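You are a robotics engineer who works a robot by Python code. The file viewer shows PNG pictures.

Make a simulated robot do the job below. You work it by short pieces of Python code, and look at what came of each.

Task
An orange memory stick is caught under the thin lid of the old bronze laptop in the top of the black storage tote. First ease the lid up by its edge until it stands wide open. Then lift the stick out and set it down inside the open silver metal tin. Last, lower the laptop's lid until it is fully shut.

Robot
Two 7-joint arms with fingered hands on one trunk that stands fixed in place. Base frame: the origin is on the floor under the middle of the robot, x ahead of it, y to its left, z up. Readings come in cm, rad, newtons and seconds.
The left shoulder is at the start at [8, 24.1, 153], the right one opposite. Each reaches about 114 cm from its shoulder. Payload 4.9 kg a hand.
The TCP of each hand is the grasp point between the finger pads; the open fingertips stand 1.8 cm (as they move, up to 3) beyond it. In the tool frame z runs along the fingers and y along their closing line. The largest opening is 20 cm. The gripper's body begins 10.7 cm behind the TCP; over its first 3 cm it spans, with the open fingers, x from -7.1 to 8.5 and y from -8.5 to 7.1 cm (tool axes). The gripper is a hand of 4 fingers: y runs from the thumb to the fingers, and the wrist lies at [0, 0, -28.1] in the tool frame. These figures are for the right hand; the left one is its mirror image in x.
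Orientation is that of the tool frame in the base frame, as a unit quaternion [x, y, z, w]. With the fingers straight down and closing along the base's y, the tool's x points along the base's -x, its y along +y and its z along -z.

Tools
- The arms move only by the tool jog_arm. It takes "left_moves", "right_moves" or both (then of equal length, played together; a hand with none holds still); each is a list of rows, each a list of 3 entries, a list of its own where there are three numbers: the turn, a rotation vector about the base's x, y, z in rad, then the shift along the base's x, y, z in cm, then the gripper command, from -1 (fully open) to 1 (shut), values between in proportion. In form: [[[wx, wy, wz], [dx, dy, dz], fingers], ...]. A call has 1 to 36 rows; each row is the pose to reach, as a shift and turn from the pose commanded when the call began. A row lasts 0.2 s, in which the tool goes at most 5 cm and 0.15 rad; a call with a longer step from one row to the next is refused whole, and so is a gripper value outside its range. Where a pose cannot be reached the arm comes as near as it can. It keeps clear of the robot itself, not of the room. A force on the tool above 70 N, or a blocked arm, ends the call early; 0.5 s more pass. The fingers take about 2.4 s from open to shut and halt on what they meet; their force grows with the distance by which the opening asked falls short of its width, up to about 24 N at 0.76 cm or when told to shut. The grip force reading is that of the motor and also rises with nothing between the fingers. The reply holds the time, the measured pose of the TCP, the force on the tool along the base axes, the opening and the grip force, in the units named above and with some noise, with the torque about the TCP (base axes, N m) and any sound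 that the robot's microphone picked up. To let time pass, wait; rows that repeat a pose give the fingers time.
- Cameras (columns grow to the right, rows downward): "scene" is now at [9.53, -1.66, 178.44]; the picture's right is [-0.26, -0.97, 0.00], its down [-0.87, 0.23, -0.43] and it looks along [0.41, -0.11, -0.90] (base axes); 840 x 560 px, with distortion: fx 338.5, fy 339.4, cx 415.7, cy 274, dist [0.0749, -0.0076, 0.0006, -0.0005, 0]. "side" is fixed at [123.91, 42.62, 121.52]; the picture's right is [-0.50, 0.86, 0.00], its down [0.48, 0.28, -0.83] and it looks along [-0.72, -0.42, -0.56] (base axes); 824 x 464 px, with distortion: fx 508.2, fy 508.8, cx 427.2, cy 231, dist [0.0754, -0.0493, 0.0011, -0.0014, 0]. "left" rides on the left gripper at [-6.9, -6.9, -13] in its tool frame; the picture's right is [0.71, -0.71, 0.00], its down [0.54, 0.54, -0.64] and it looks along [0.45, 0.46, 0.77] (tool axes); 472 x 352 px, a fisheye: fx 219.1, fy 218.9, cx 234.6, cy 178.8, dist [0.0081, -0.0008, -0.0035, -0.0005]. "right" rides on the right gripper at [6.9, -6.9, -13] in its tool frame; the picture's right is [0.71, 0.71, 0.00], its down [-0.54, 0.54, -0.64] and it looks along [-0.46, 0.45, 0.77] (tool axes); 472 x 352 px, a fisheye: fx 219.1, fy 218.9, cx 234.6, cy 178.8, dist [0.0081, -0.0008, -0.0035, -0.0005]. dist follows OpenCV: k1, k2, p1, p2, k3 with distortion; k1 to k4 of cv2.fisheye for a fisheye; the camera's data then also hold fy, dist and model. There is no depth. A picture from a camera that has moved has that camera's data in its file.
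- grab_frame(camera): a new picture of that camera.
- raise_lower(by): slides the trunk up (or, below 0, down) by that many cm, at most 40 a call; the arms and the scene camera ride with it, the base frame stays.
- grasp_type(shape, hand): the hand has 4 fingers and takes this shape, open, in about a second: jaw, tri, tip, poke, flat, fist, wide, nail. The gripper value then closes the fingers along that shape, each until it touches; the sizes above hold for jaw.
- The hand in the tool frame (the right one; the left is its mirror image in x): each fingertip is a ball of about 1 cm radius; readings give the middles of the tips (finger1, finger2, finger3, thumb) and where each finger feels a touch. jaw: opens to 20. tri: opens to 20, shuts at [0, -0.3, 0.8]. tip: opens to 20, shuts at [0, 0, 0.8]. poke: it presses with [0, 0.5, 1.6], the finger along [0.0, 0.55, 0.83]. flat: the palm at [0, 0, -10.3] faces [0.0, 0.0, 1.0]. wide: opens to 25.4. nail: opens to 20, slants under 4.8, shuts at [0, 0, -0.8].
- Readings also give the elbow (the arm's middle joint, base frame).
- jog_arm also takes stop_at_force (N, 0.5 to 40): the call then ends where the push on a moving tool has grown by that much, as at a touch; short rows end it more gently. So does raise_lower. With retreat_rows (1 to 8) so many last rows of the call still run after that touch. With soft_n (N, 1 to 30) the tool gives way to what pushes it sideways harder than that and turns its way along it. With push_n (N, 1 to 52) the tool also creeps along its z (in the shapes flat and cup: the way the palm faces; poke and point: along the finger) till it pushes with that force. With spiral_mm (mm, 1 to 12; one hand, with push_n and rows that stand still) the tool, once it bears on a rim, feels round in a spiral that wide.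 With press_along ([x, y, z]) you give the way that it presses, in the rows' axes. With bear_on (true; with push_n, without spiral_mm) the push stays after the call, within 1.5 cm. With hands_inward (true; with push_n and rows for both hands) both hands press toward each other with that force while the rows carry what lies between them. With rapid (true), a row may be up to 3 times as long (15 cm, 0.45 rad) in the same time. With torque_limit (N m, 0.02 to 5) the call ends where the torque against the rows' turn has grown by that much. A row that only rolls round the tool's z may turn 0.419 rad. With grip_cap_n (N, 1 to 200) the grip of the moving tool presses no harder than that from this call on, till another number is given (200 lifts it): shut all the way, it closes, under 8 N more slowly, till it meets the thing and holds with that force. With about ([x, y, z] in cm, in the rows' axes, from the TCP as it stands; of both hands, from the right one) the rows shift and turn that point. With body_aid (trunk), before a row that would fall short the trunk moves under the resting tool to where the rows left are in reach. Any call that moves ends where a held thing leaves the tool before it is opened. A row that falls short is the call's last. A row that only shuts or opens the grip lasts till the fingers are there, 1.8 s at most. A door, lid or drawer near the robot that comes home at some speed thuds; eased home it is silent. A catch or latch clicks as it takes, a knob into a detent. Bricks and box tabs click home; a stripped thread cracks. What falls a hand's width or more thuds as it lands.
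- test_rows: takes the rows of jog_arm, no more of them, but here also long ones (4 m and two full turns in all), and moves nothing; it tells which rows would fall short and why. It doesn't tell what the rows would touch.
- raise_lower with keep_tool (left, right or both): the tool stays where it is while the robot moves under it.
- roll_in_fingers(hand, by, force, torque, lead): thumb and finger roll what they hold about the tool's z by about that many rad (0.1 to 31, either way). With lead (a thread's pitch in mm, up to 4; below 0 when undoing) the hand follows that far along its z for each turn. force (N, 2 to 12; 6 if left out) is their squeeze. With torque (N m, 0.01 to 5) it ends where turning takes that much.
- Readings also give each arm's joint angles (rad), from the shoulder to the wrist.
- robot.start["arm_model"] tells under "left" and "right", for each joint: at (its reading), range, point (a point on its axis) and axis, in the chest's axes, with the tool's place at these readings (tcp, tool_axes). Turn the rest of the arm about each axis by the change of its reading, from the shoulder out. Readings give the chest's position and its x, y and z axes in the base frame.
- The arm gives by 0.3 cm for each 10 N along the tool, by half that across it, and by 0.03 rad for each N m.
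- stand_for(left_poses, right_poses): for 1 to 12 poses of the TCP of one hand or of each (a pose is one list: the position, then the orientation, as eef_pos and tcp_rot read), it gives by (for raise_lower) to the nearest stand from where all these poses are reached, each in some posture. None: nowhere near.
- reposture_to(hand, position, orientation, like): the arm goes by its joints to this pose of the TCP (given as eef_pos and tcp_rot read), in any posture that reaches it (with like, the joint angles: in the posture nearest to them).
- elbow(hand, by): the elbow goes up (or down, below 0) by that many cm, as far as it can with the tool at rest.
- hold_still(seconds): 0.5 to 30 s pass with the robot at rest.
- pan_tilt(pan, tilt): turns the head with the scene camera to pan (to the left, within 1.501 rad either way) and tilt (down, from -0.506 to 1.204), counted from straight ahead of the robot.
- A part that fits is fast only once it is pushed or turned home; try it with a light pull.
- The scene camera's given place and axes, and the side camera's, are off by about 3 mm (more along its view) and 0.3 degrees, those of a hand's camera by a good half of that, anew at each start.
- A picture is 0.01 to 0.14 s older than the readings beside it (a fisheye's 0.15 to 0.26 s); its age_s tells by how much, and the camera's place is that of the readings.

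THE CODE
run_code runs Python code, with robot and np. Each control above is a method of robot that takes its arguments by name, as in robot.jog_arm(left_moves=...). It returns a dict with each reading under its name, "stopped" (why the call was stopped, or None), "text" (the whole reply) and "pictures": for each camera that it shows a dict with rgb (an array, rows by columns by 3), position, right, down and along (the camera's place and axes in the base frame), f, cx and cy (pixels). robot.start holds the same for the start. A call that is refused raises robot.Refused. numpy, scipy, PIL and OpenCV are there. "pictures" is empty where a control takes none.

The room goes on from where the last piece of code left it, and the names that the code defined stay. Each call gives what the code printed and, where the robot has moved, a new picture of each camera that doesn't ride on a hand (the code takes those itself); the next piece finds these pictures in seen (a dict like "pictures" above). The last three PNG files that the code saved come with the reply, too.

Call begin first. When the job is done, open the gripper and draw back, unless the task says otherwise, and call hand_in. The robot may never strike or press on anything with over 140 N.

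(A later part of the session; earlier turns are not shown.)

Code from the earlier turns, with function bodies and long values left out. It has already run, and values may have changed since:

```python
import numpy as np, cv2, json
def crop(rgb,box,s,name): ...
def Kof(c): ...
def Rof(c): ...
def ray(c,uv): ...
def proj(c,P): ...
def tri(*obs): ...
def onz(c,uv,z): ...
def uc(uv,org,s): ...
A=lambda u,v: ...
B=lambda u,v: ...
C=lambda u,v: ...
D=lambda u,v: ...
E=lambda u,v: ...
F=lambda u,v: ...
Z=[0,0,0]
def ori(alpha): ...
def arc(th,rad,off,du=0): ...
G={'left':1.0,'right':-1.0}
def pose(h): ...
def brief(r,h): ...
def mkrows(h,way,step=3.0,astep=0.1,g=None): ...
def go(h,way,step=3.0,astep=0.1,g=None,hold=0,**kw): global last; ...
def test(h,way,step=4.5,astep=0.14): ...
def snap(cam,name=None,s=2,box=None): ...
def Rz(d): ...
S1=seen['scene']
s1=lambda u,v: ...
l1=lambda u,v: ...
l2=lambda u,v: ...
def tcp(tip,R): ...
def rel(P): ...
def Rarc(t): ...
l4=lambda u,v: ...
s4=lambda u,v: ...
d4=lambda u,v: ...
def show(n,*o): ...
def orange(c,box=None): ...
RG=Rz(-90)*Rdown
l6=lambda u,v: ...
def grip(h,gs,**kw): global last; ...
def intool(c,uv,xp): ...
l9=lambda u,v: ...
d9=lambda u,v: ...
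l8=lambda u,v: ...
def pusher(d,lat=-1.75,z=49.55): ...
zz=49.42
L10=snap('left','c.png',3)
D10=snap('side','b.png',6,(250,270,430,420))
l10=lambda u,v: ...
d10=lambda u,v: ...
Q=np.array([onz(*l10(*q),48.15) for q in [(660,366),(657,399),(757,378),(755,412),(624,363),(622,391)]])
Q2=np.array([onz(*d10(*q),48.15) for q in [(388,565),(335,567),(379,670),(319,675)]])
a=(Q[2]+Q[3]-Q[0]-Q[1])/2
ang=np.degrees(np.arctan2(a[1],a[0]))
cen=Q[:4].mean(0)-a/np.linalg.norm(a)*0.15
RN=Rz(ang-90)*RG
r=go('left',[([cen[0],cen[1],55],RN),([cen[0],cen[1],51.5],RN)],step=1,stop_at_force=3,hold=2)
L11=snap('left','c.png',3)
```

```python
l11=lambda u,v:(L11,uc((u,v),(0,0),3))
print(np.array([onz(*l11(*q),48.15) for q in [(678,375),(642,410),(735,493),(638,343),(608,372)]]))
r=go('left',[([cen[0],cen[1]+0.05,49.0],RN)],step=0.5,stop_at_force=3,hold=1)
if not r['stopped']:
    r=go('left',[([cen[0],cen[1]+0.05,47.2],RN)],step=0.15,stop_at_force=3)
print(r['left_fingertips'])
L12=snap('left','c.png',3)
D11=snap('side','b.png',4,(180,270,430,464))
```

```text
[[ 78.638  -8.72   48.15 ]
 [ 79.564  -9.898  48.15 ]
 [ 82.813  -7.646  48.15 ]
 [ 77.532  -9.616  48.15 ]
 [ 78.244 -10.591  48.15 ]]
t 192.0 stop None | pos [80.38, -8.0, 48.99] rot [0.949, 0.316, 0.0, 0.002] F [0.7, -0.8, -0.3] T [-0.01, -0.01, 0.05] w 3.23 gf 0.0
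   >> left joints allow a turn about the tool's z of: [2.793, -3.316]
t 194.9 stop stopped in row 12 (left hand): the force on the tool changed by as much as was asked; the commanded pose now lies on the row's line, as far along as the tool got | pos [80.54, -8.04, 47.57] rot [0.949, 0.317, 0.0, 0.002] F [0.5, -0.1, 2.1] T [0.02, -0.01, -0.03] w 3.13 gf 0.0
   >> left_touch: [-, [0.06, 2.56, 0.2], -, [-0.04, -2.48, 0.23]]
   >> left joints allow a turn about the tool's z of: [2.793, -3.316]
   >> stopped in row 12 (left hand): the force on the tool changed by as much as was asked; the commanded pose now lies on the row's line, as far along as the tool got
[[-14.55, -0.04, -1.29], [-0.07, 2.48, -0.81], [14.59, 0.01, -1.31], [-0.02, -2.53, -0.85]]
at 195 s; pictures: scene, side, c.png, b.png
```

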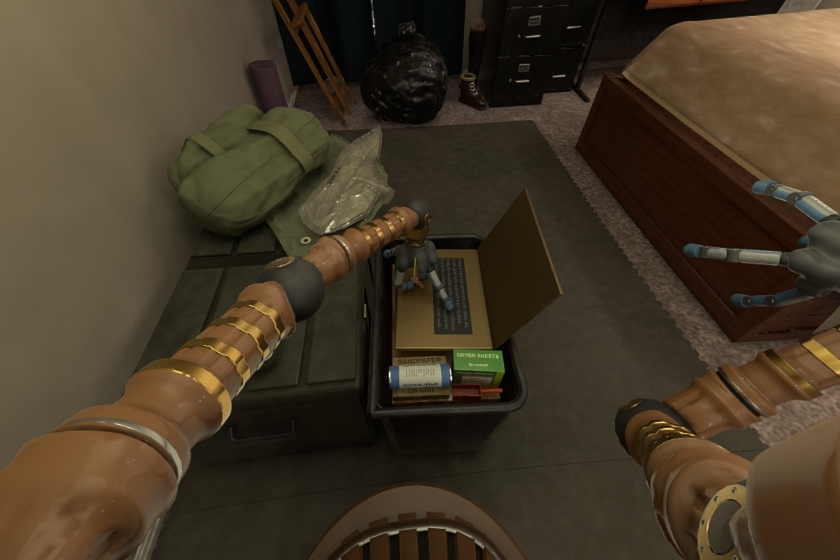

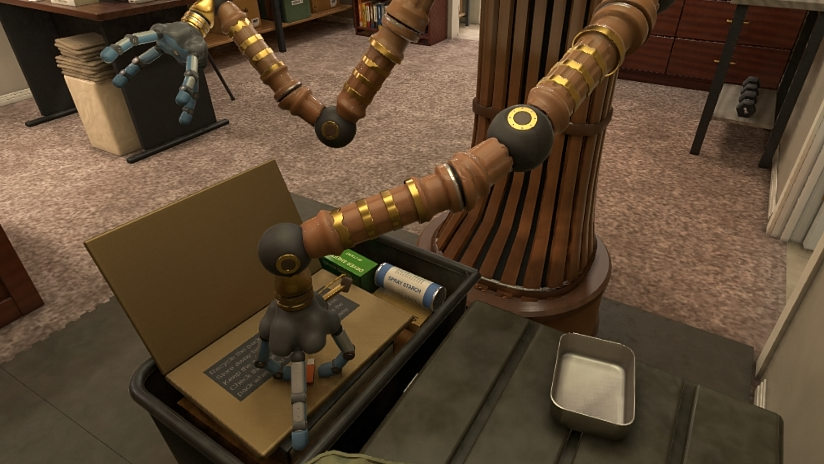

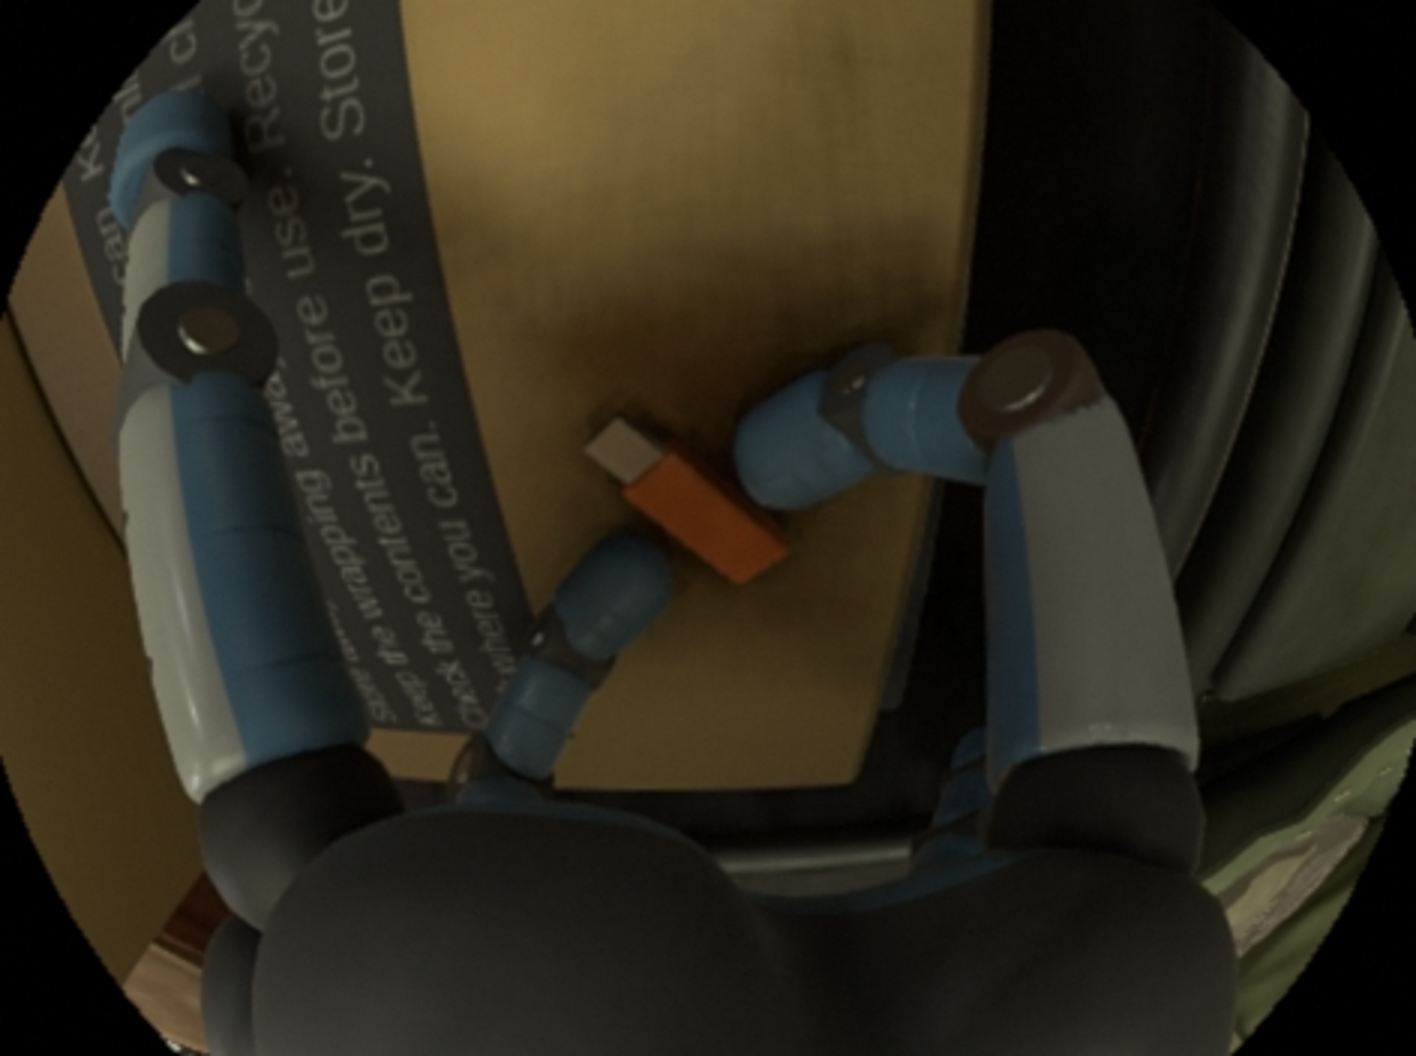

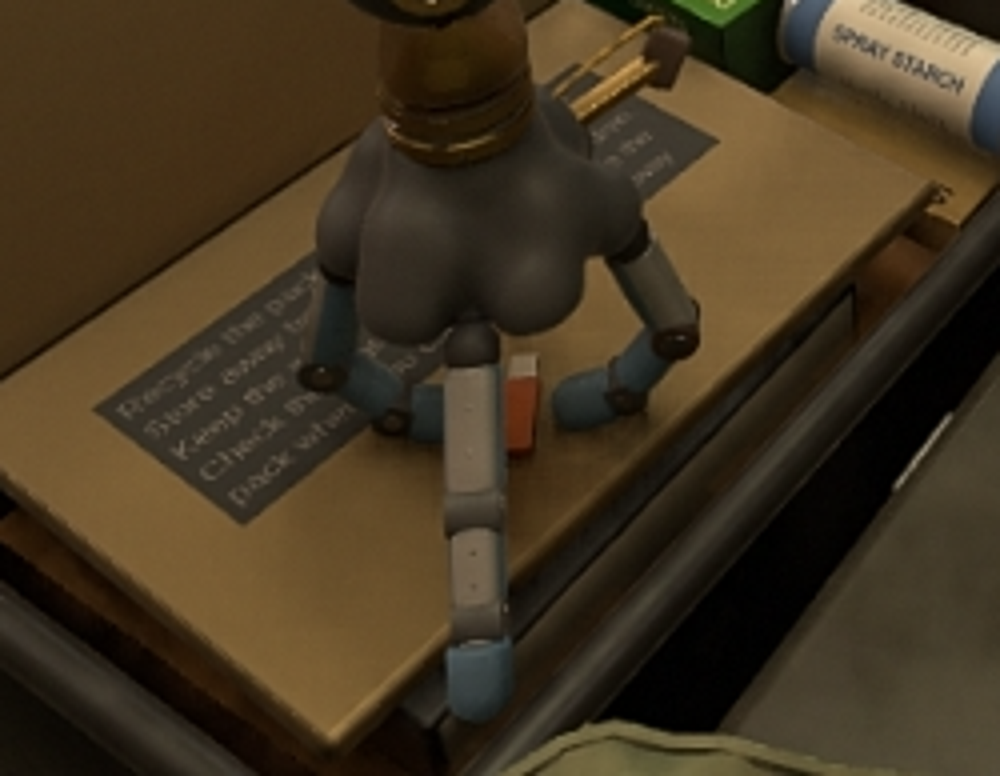

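```python
r=robot.jog_arm(left_moves=[[Z,Z,0.68]]*3,push_n=3); last=r; brief(r,'left'); print(r['left_fingertips'])
r=robot.jog_arm(left_moves=[[Z,Z,1.0]]*3,push_n=3,grip_cap_n=5); last=r; G['left']=1.0; brief(r,'left'); print(r['left_fingertips'])
L7=snap('left','a.png',6,(160,100,320,220))
s=snap('side','c.png',8,(250,320,370,410))
```

```text
t 195.8 stop None | pos [80.51, -8.13, 47.6] rot [0.949, 0.316, 0.0, 0.001] F [0.2, -0.5, 2.6] T [0.01, 0.0, 0.02] w 3.14 gf 0.0
   >> left_touch: [-, [0.04, 2.44, 0.23], -, [-0.01, -2.48, 0.15]]
   >> left joints allow a turn about the tool's z of: [2.793, -3.316]
[[-14.55, -0.04, -1.29], [-0.01, 2.56, -0.8], [14.59, 0.01, -1.31], [0.01, -2.7, -0.8]]
t 196.9 stop None | pos [80.65, -8.05, 47.44] rot [0.949, 0.317, 0.0, 0.002] F [-0.4, -0.4, 1.1] T [0.01, -0.02, -0.03] w 1.66 gf 5.3
   >> left_touch: [-, [-0.01, 0.98, -0.59], -, [0.05, -0.98, -0.55]]
   >> left joints allow a turn about the tool's z of: [2.793, -3.316]
[[-14.35, -0.01, -0.93], [0.01, 1.7, -0.9], [14.28, 0.06, -0.94], [-0.01, -1.78, -0.93]]
at 197 s; pictures: scene, side, a.png, c.png
```

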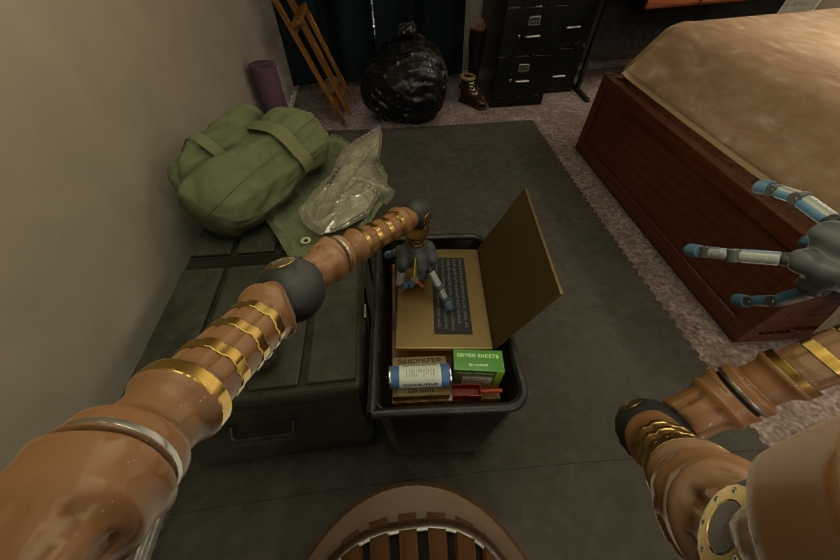

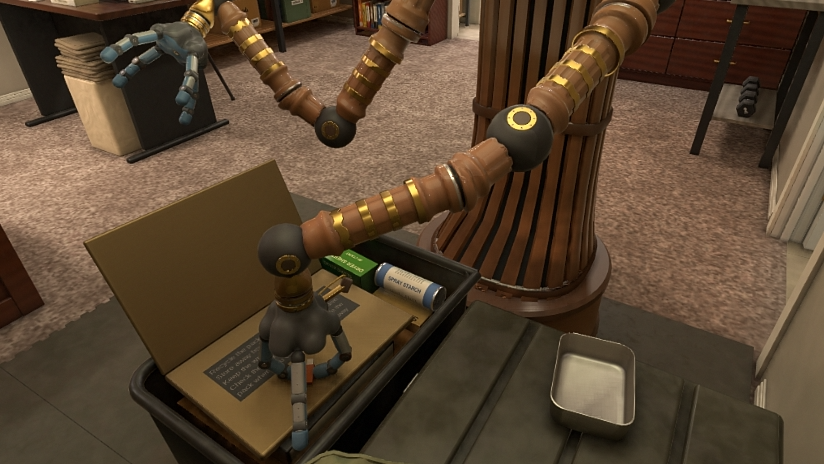

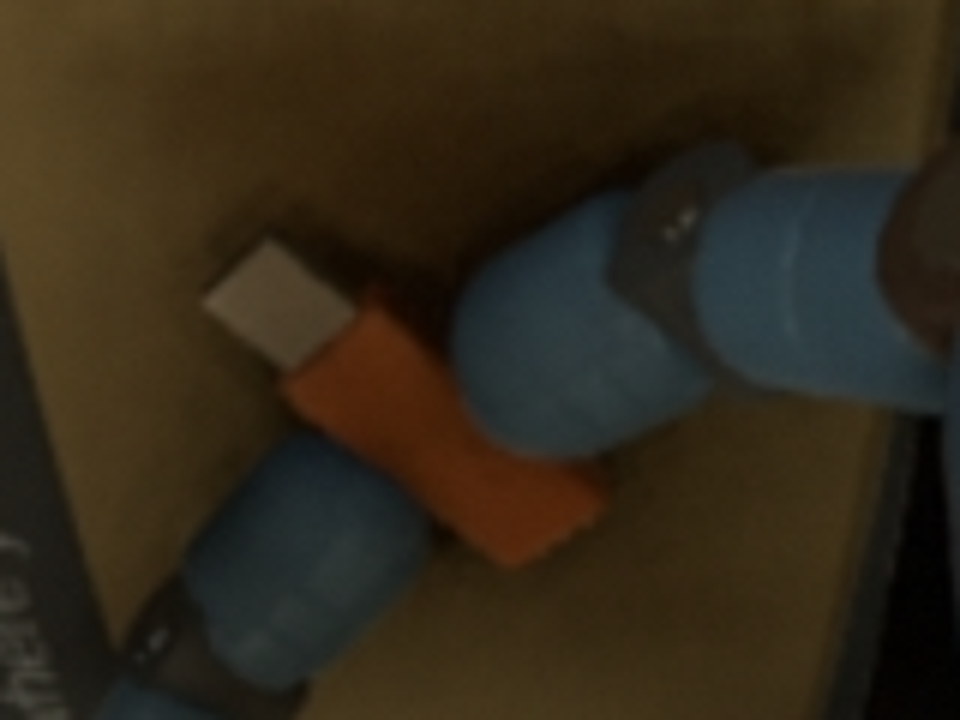

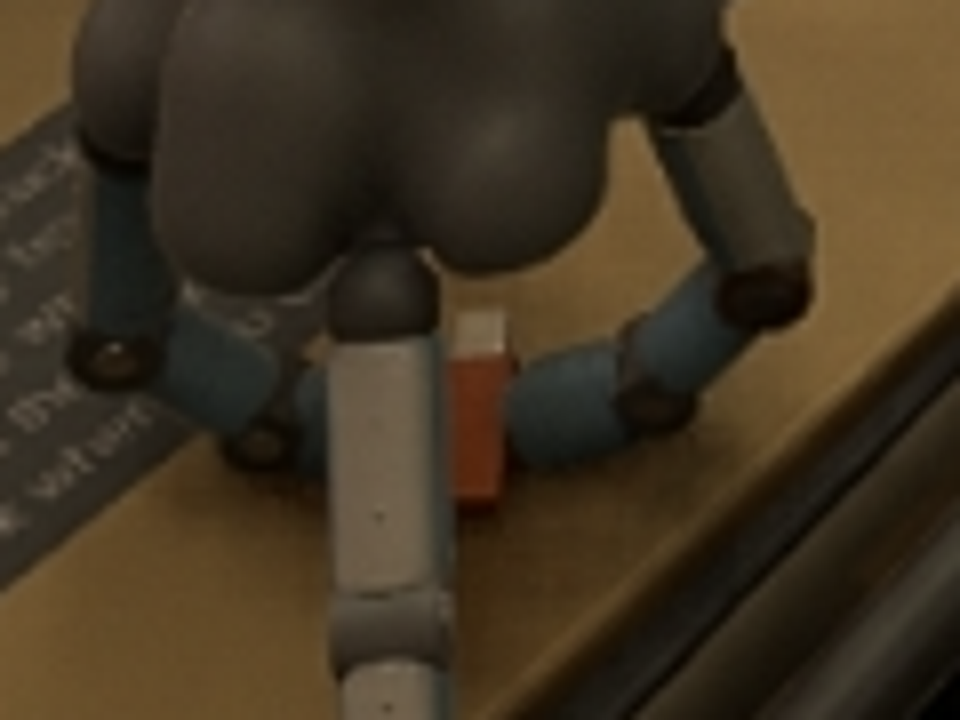

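```python
r=robot.jog_arm(left_moves=[[Z,[0,0,z],1.0] for z in [0.8,1.6,1.6,1.6]]); last=r; brief(r,'left'); print(r['left_fingertips'])
r=robot.hold_still(seconds=2); last=r; brief(r,'left'); print(r['left_fingertips'])
L7=snap('left','a.png',6,(160,100,320,220))
s=snap('side','c.png',8,(250,320,370,410))
```

```text
t 197.9 stop None | pos [80.51, -8.13, 49.09] rot [0.949, 0.317, 0.0, 0.002] F [1.1, 0.0, 0.7] T [0.04, 0.01, -0.03] w 1.51 gf 5.2
   >> left_touch: [-, [-0.03, 0.89, -0.68], -, [0.04, -0.89, -0.55]]
   >> left joints allow a turn about the tool's z of: [2.793, -3.316]
[[-12.22, -0.02, 0.35], [-0.01, 1.67, -0.76], [12.18, -0.02, 0.25], [-0.02, -1.55, -0.8]]
t 199.9 stop None | pos [80.51, -8.13, 49.09] rot [0.949, 0.317, 0.0, 0.002] F [-0.1, 0.3, -0.7] T [0.02, -0.05, 0.0] w 1.51 gf 5.4
   >> left_touch: [-, [0.09, 0.98, -0.72], -, [0.03, -0.9, -0.63]]
[[-12.22, -0.02, 0.35], [-0.01, 1.67, -0.76], [12.12, -0.03, 0.46], [-0.02, -1.55, -0.8]]
at 200 s; pictures: scene, side, a.png, c.png
```

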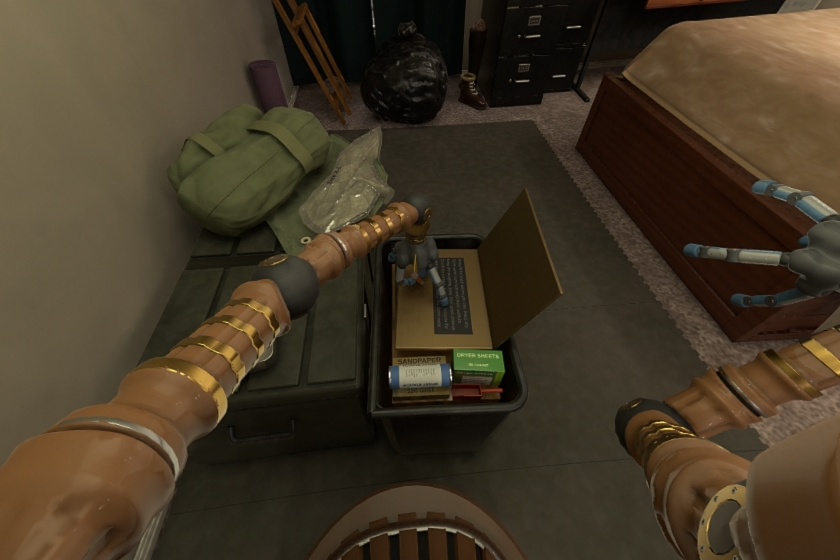

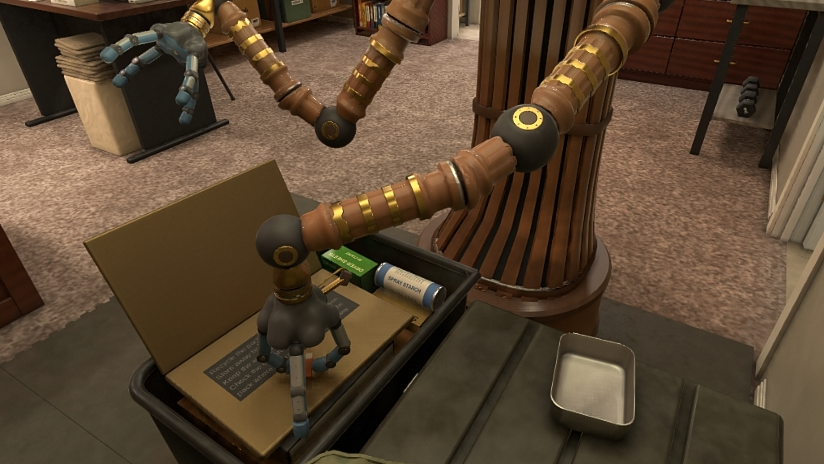

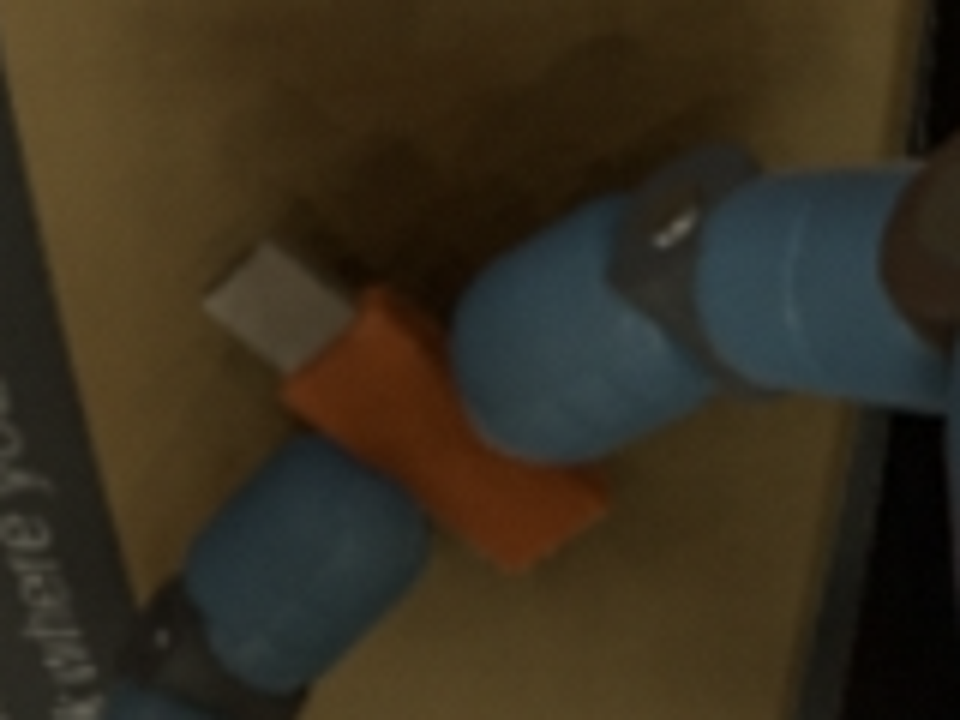

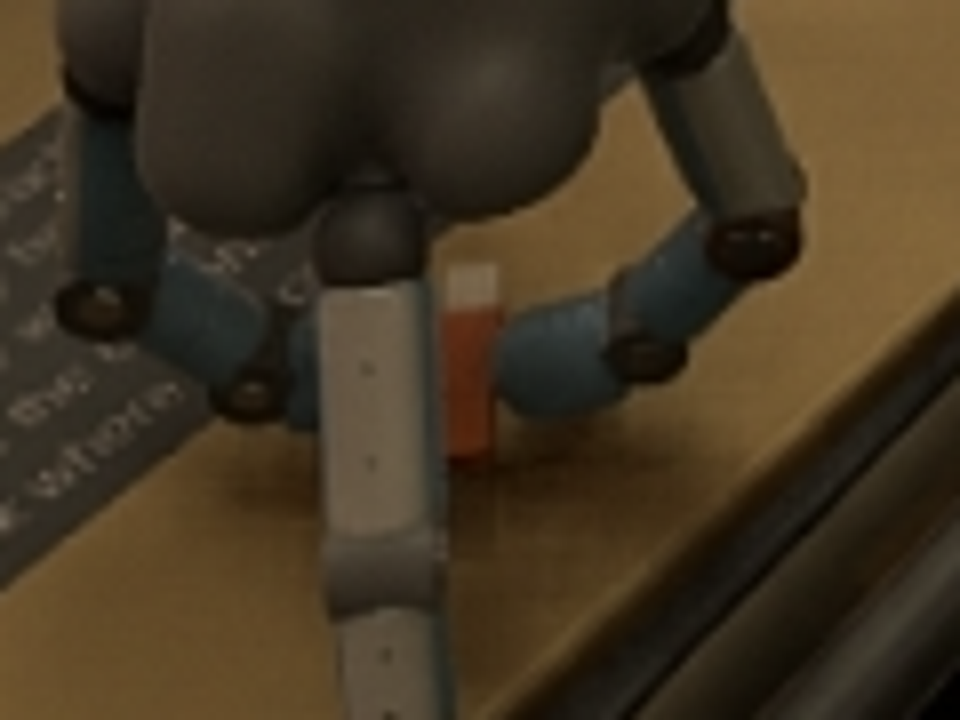

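```python
r=robot.hold_still(seconds=6); last=r; brief(r,'left'); print(r['left_fingertips'])
L7b=snap('left','a.png',6,(160,100,320,220))
# tin rim fit from rim pixels
from scipy.optimize import least_squares
sb=lambda u,v:(S1,uc((u,v),(200,290),9))
rimobs=[D(*q) for q in [(245,170),(222,280),(200,410),(186,500),(215,570),(300,602),(420,635),(540,672),(620,691),(680,665),(688,560),(688,420),(688,290),(660,225),(560,195),(440,166),(320,137)]]
rimobs+=[E(*q) for q in [(335,153),(400,184),(500,235),(620,300),(722,355),(750,410),(720,480),(660,570),(570,658),(480,622),(350,555),(230,493),(180,420),(215,320),(270,200)]]
rimobs+=[sb(*q) for q in [(600,153),(660,190),(664,330),(668,450),(672,540),(640,612),(560,655),(420,690),(280,727),(200,728),(175,670),(190,500),(208,320),(250,240),(330,210),(450,185)]]
def sd(p,x):
    q=Rz(-x[2]).apply(p-np.array([x[0],x[1],0]))[:2]; d=np.abs(q)-np.array([x[3],x[4]])+x[5]
    return np.linalg.norm(np.maximum(d,0))+min(max(d),0)-x[5]
f=least_squares(lambda x:[sd(onz(c,uv,x[6]),x) for c,uv in rimobs],[61.4,37.5,10,8,6,2,55]); print(f.x,np.std(f.fun))
TIN=f.x
```

```text
t 205.9 stop None | pos [80.51, -8.13, 49.09] rot [0.949, 0.317, 0.0, 0.002] F [0.5, -0.3, -0.2] T [-0.01, 0.01, -0.01] w 1.54 gf 4.8
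   >> left_touch: [-, [0.05, 0.91, -0.68], -, [-0.02, -0.91, -0.74]]
[[-12.22, -0.02, 0.35], [-0.01, 1.67, -0.76], [12.12, -0.03, 0.46], [-0.02, -1.7, -0.93]]
[61.353 37.425 11.106  8.39   6.183  2.062 55.206] 0.17385265920246282
at 206 s; pictures: scene, side, a.png
```

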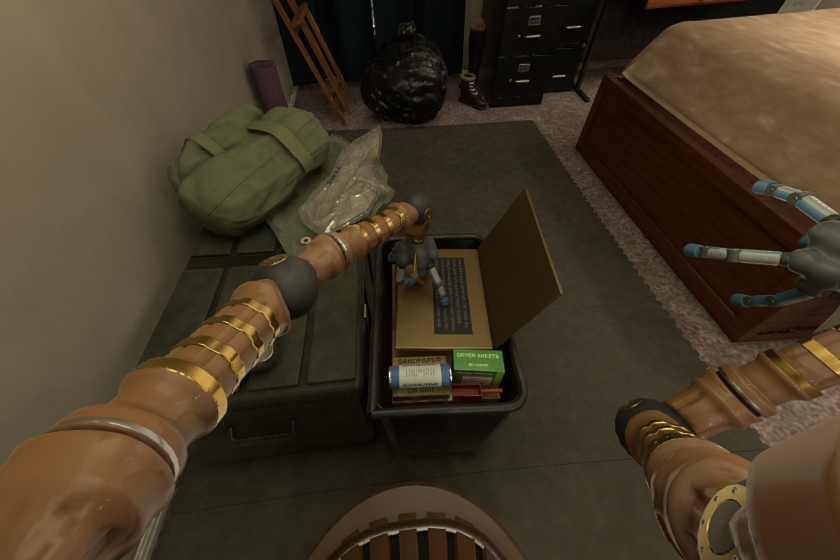

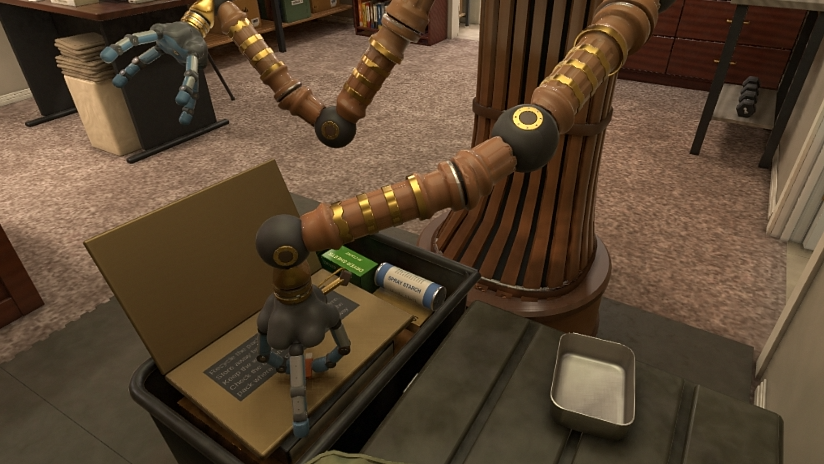

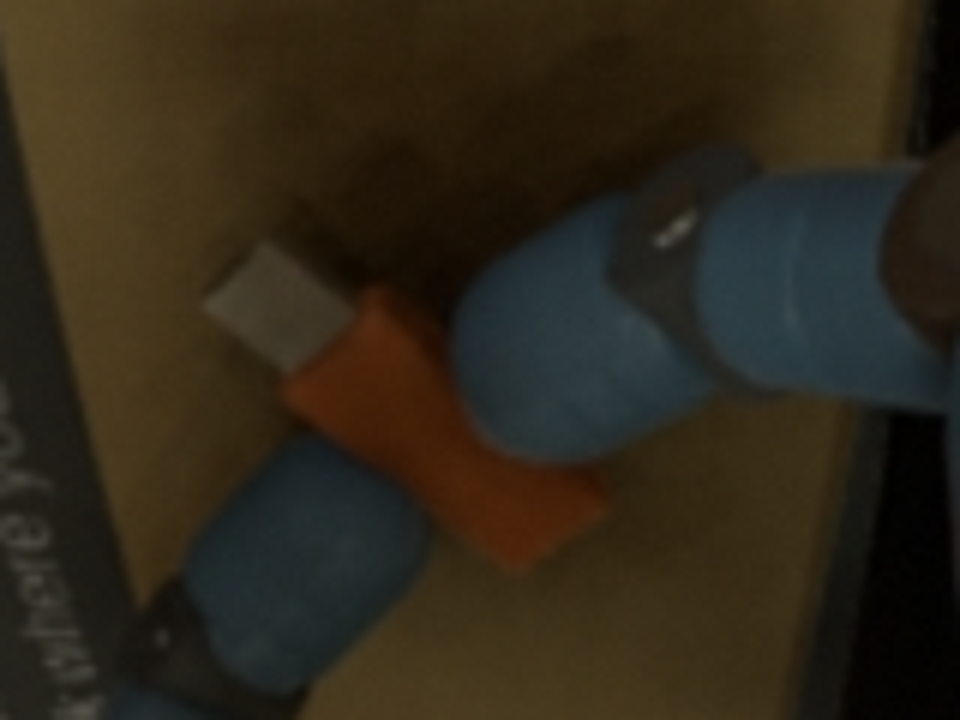

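```python
RT=Rz(11)*RG
p,R=pose('left')
test('left',[([p[0],p[1],60],R),([70,15,61],Rz(-20)*RG),([61.35,37.4,61],RT),([61.35,37.4,50],RT)])
r=go('left',[([p[0]-0.5,p[1],54],R),([p[0]-2,p[1]+1,60],R)],step=1.0)
if not r['stopped']:
    r=go('left',[([70,16,61],Rz(-20)*RG)],step=1.8,astep=0.05); print(r['left_elbow'])
if not r['stopped']:
    r=go('left',[([61.35,37.4,61],RT)],step=1.6,astep=0.05,hold=2); print(r['left_elbow'])
print(r['left_fingertips'])
L13=snap('left','a.png',3)
D13=snap('side','c.png',4,(480,230,740,464))
```

```text
every row is in reach
left fingertips at the last pose, as now bent (base frame): [[63.7, 25.4, 49.7], [63.1, 37.7, 50.8], [59.1, 49.3, 49.6], [59.8, 37.1, 50.9]]
t 208.8 stop None | pos [78.7, -7.12, 59.92] rot [0.949, 0.317, 0.0, 0.002] F [-0.7, 0.9, -0.5] T [-0.04, -0.01, 0.02] w 1.58 gf 5.2
   >> left_touch: [-, [-0.09, 0.97, -0.54], -, [0.03, -0.76, -0.81]]
   >> left joints allow a turn about the tool's z of: [2.967, -3.142]
t 212.1 stop None | pos [69.91, 15.92, 61.17] rot [0.82, 0.572, 0.001, -0.004] F [-0.2, -0.8, 0.4] T [-0.01, 0.05, -0.02] w 1.43 gf 4.9
   >> left_touch: [-, [0.0, 0.87, -0.68], -, [0.02, -0.9, -0.52]]
   >> left joints allow a turn about the tool's z of: [3.665, -2.618]
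[40.94, 45.7, 83.23]
t 215.7 stop None | pos [61.26, 37.36, 60.98] rot [0.638, 0.77, 0.0, 0.002] F [-0.1, 0.7, 0.3] T [-0.03, 0.0, 0.0] w 1.31 gf 4.9
   >> left_touch: [-, [-0.01, 0.98, -0.52], -, [-0.07, -0.78, -0.61]]
   >> left joints allow a turn about the tool's z of: [4.014, -2.269]
[25.73, 59.0, 83.05]
[[-12.22, -0.02, 0.35], [-0.02, 1.87, -0.64], [12.16, -0.04, 0.35], [-0.01, -1.53, -0.91]]
at 216 s; pictures: scene, side, a.png, c.png
```

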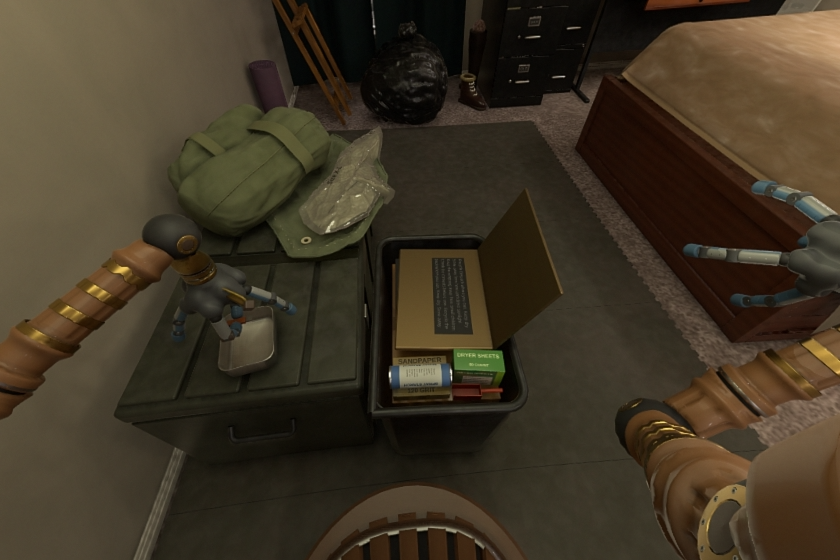

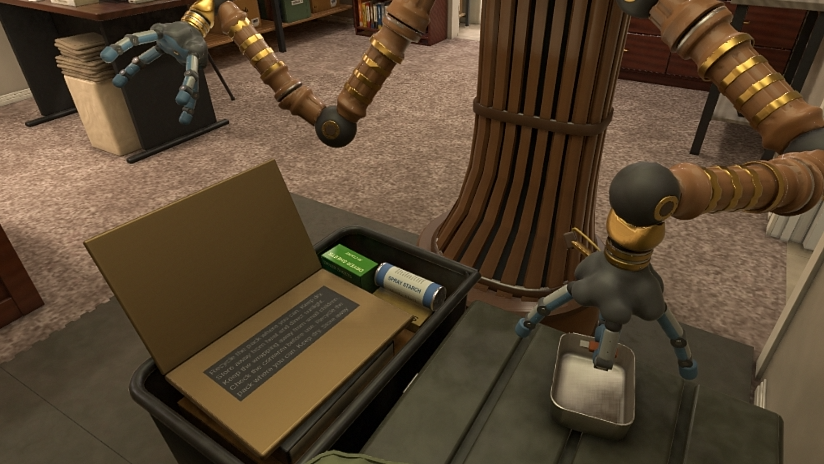

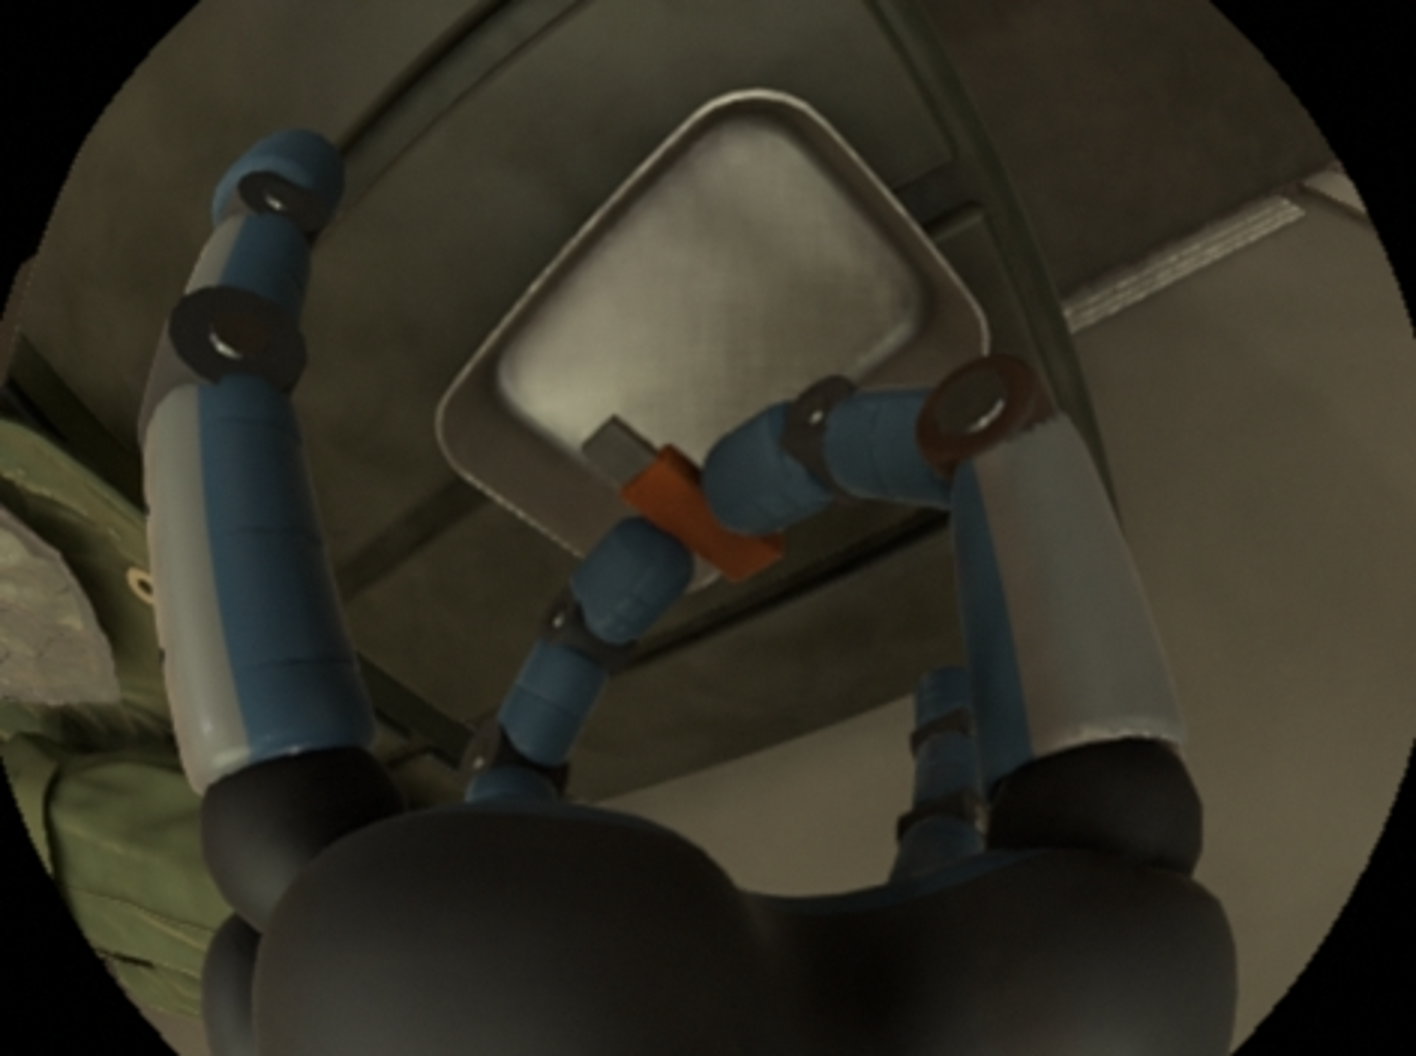

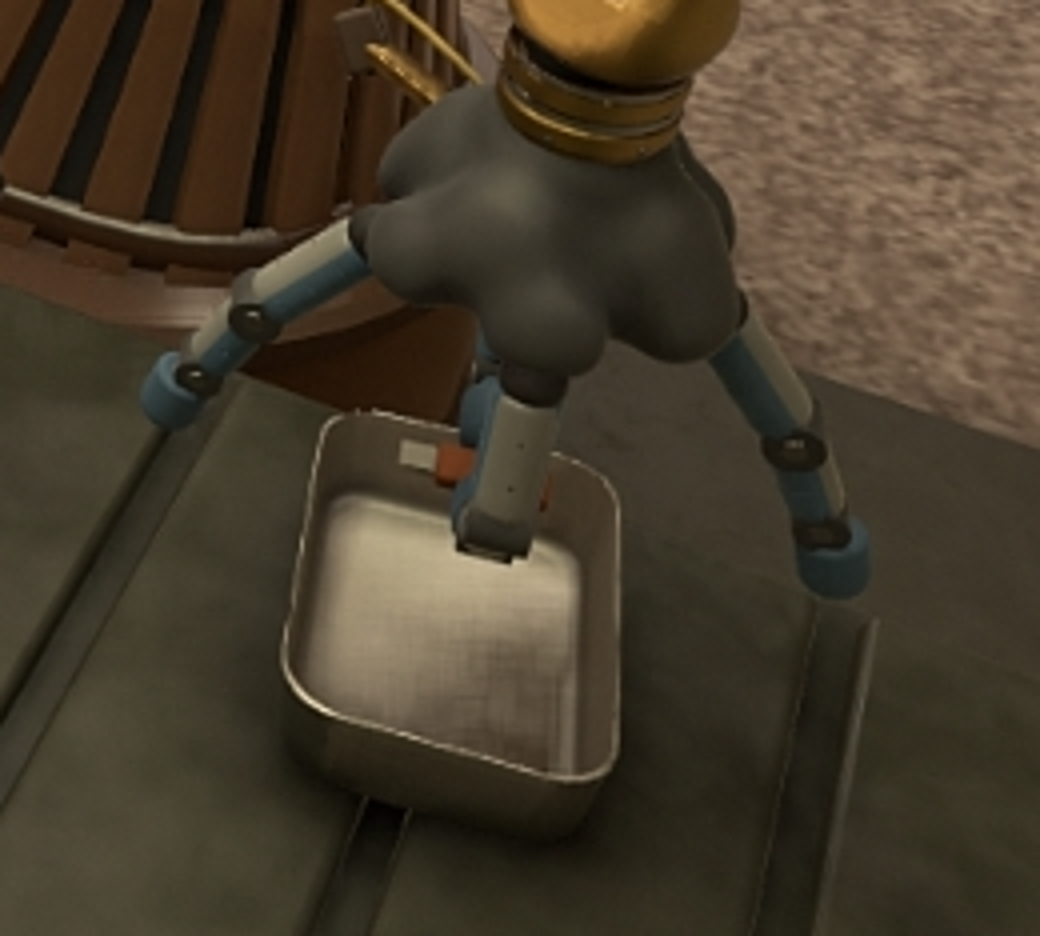

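```python
l13=lambda u,v:(L13,uc((u,v),(0,0),3))
new=[l13(*q) for q in [(755,94),(710,107),(650,165),(580,236),(510,317),(455,385),(439,425),(460,472),(520,514),(575,552),(700,585),(800,105),(850,155),(900,209),(950,270),(985,325)]]
for z in [54.8,55.2,55.6]:
    f=least_squares(lambda x:[sd(onz(c,uv,z),x) for c,uv in new],TIN[:6]); print(z,f.x,np.std(f.fun))
f=least_squares(lambda x:[sd(onz(c,uv,x[6]),x) for c,uv in rimobs+new+new],TIN); print(f.x,np.std(f.fun))
p,R=pose('left')
print('thumb knuckle',intool(*l13(977,408),-1.1),'finger2 knuckle',intool(*l13(482,757),-1.1))
def intooly(c,uv,yp):
    o,d=ray(c,uv); o=R.inv().apply(o-p); d=R.inv().apply(d); return o+d*(yp-o[1])/d[1]
print('spare knuckle',intooly(*l13(238,333),-1.1),intooly(*l13(283,200),-1.1))
```

```text
54.8 [61.522 37.316 11.077  8.434  6.119  2.432] 0.029053391381538615
55.2 [61.403 37.149 11.077  8.257  5.99   2.38 ] 0.028441741036735073
55.6 [61.285 36.981 11.077  8.079  5.861  2.329] 0.02783009069177328
[61.378 37.404 10.647  8.335  6.177  2.116 55.161] 0.1658726772494385
thumb knuckle [-1.1   -6.51  -4.828] finger2 knuckle [-1.1    6.69  -4.947]
spare knuckle [-9.39  -1.1   -6.271] [-10.98   -1.1    -2.979]
at 216 s; pictures: none, as the robot has not moved
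```

```python
TC=np.array([61.42,37.3])
r=go('left',[([TC[0],TC[1],55.5],RT)],step=0.8,stop_at_force=3.5,hold=2)
if not r['stopped']:
    r=go('left',[([TC[0],TC[1],52.0],RT)],step=0.4,stop_at_force=3,hold=2)
print(r['left_fingertips'],r['left_elbow'])
L14=snap('left','a.png',3)
D14=snap('side','c.png',4,(480,230,740,464))
```

```text
t 218.4 stop None | pos [61.5, 37.25, 55.34] rot [0.635, 0.773, 0.0, 0.0] F [0.6, 0.3, -0.3] T [-0.01, 0.0, -0.01] w 1.37 gf 4.5
   >> left_touch: [-, [0.01, 0.9, -0.59], -, [-0.01, -0.86, -0.44]]
   >> left joints allow a turn about the tool's z of: [4.014, -2.443]
t 220.8 stop None | pos [61.29, 37.55, 52.11] rot [0.635, 0.773, 0.0, 0.0] F [-0.2, -0.3, -0.6] T [-0.02, -0.02, 0.0] w 1.37 gf 4.6
   >> left_touch: [-, [-0.03, 0.88, -0.59], -, [0.01, -0.89, -0.47]]
   >> left joints allow a turn about the tool's z of: [4.014, -2.618]
[[-12.22, -0.02, 0.35], [-0.08, 1.66, -0.8], [12.16, -0.04, 0.35], [0.01, -1.68, -0.79]] [24.9, 57.46, 79.34]
at 221 s; pictures: scene, side, a.png, c.png
```

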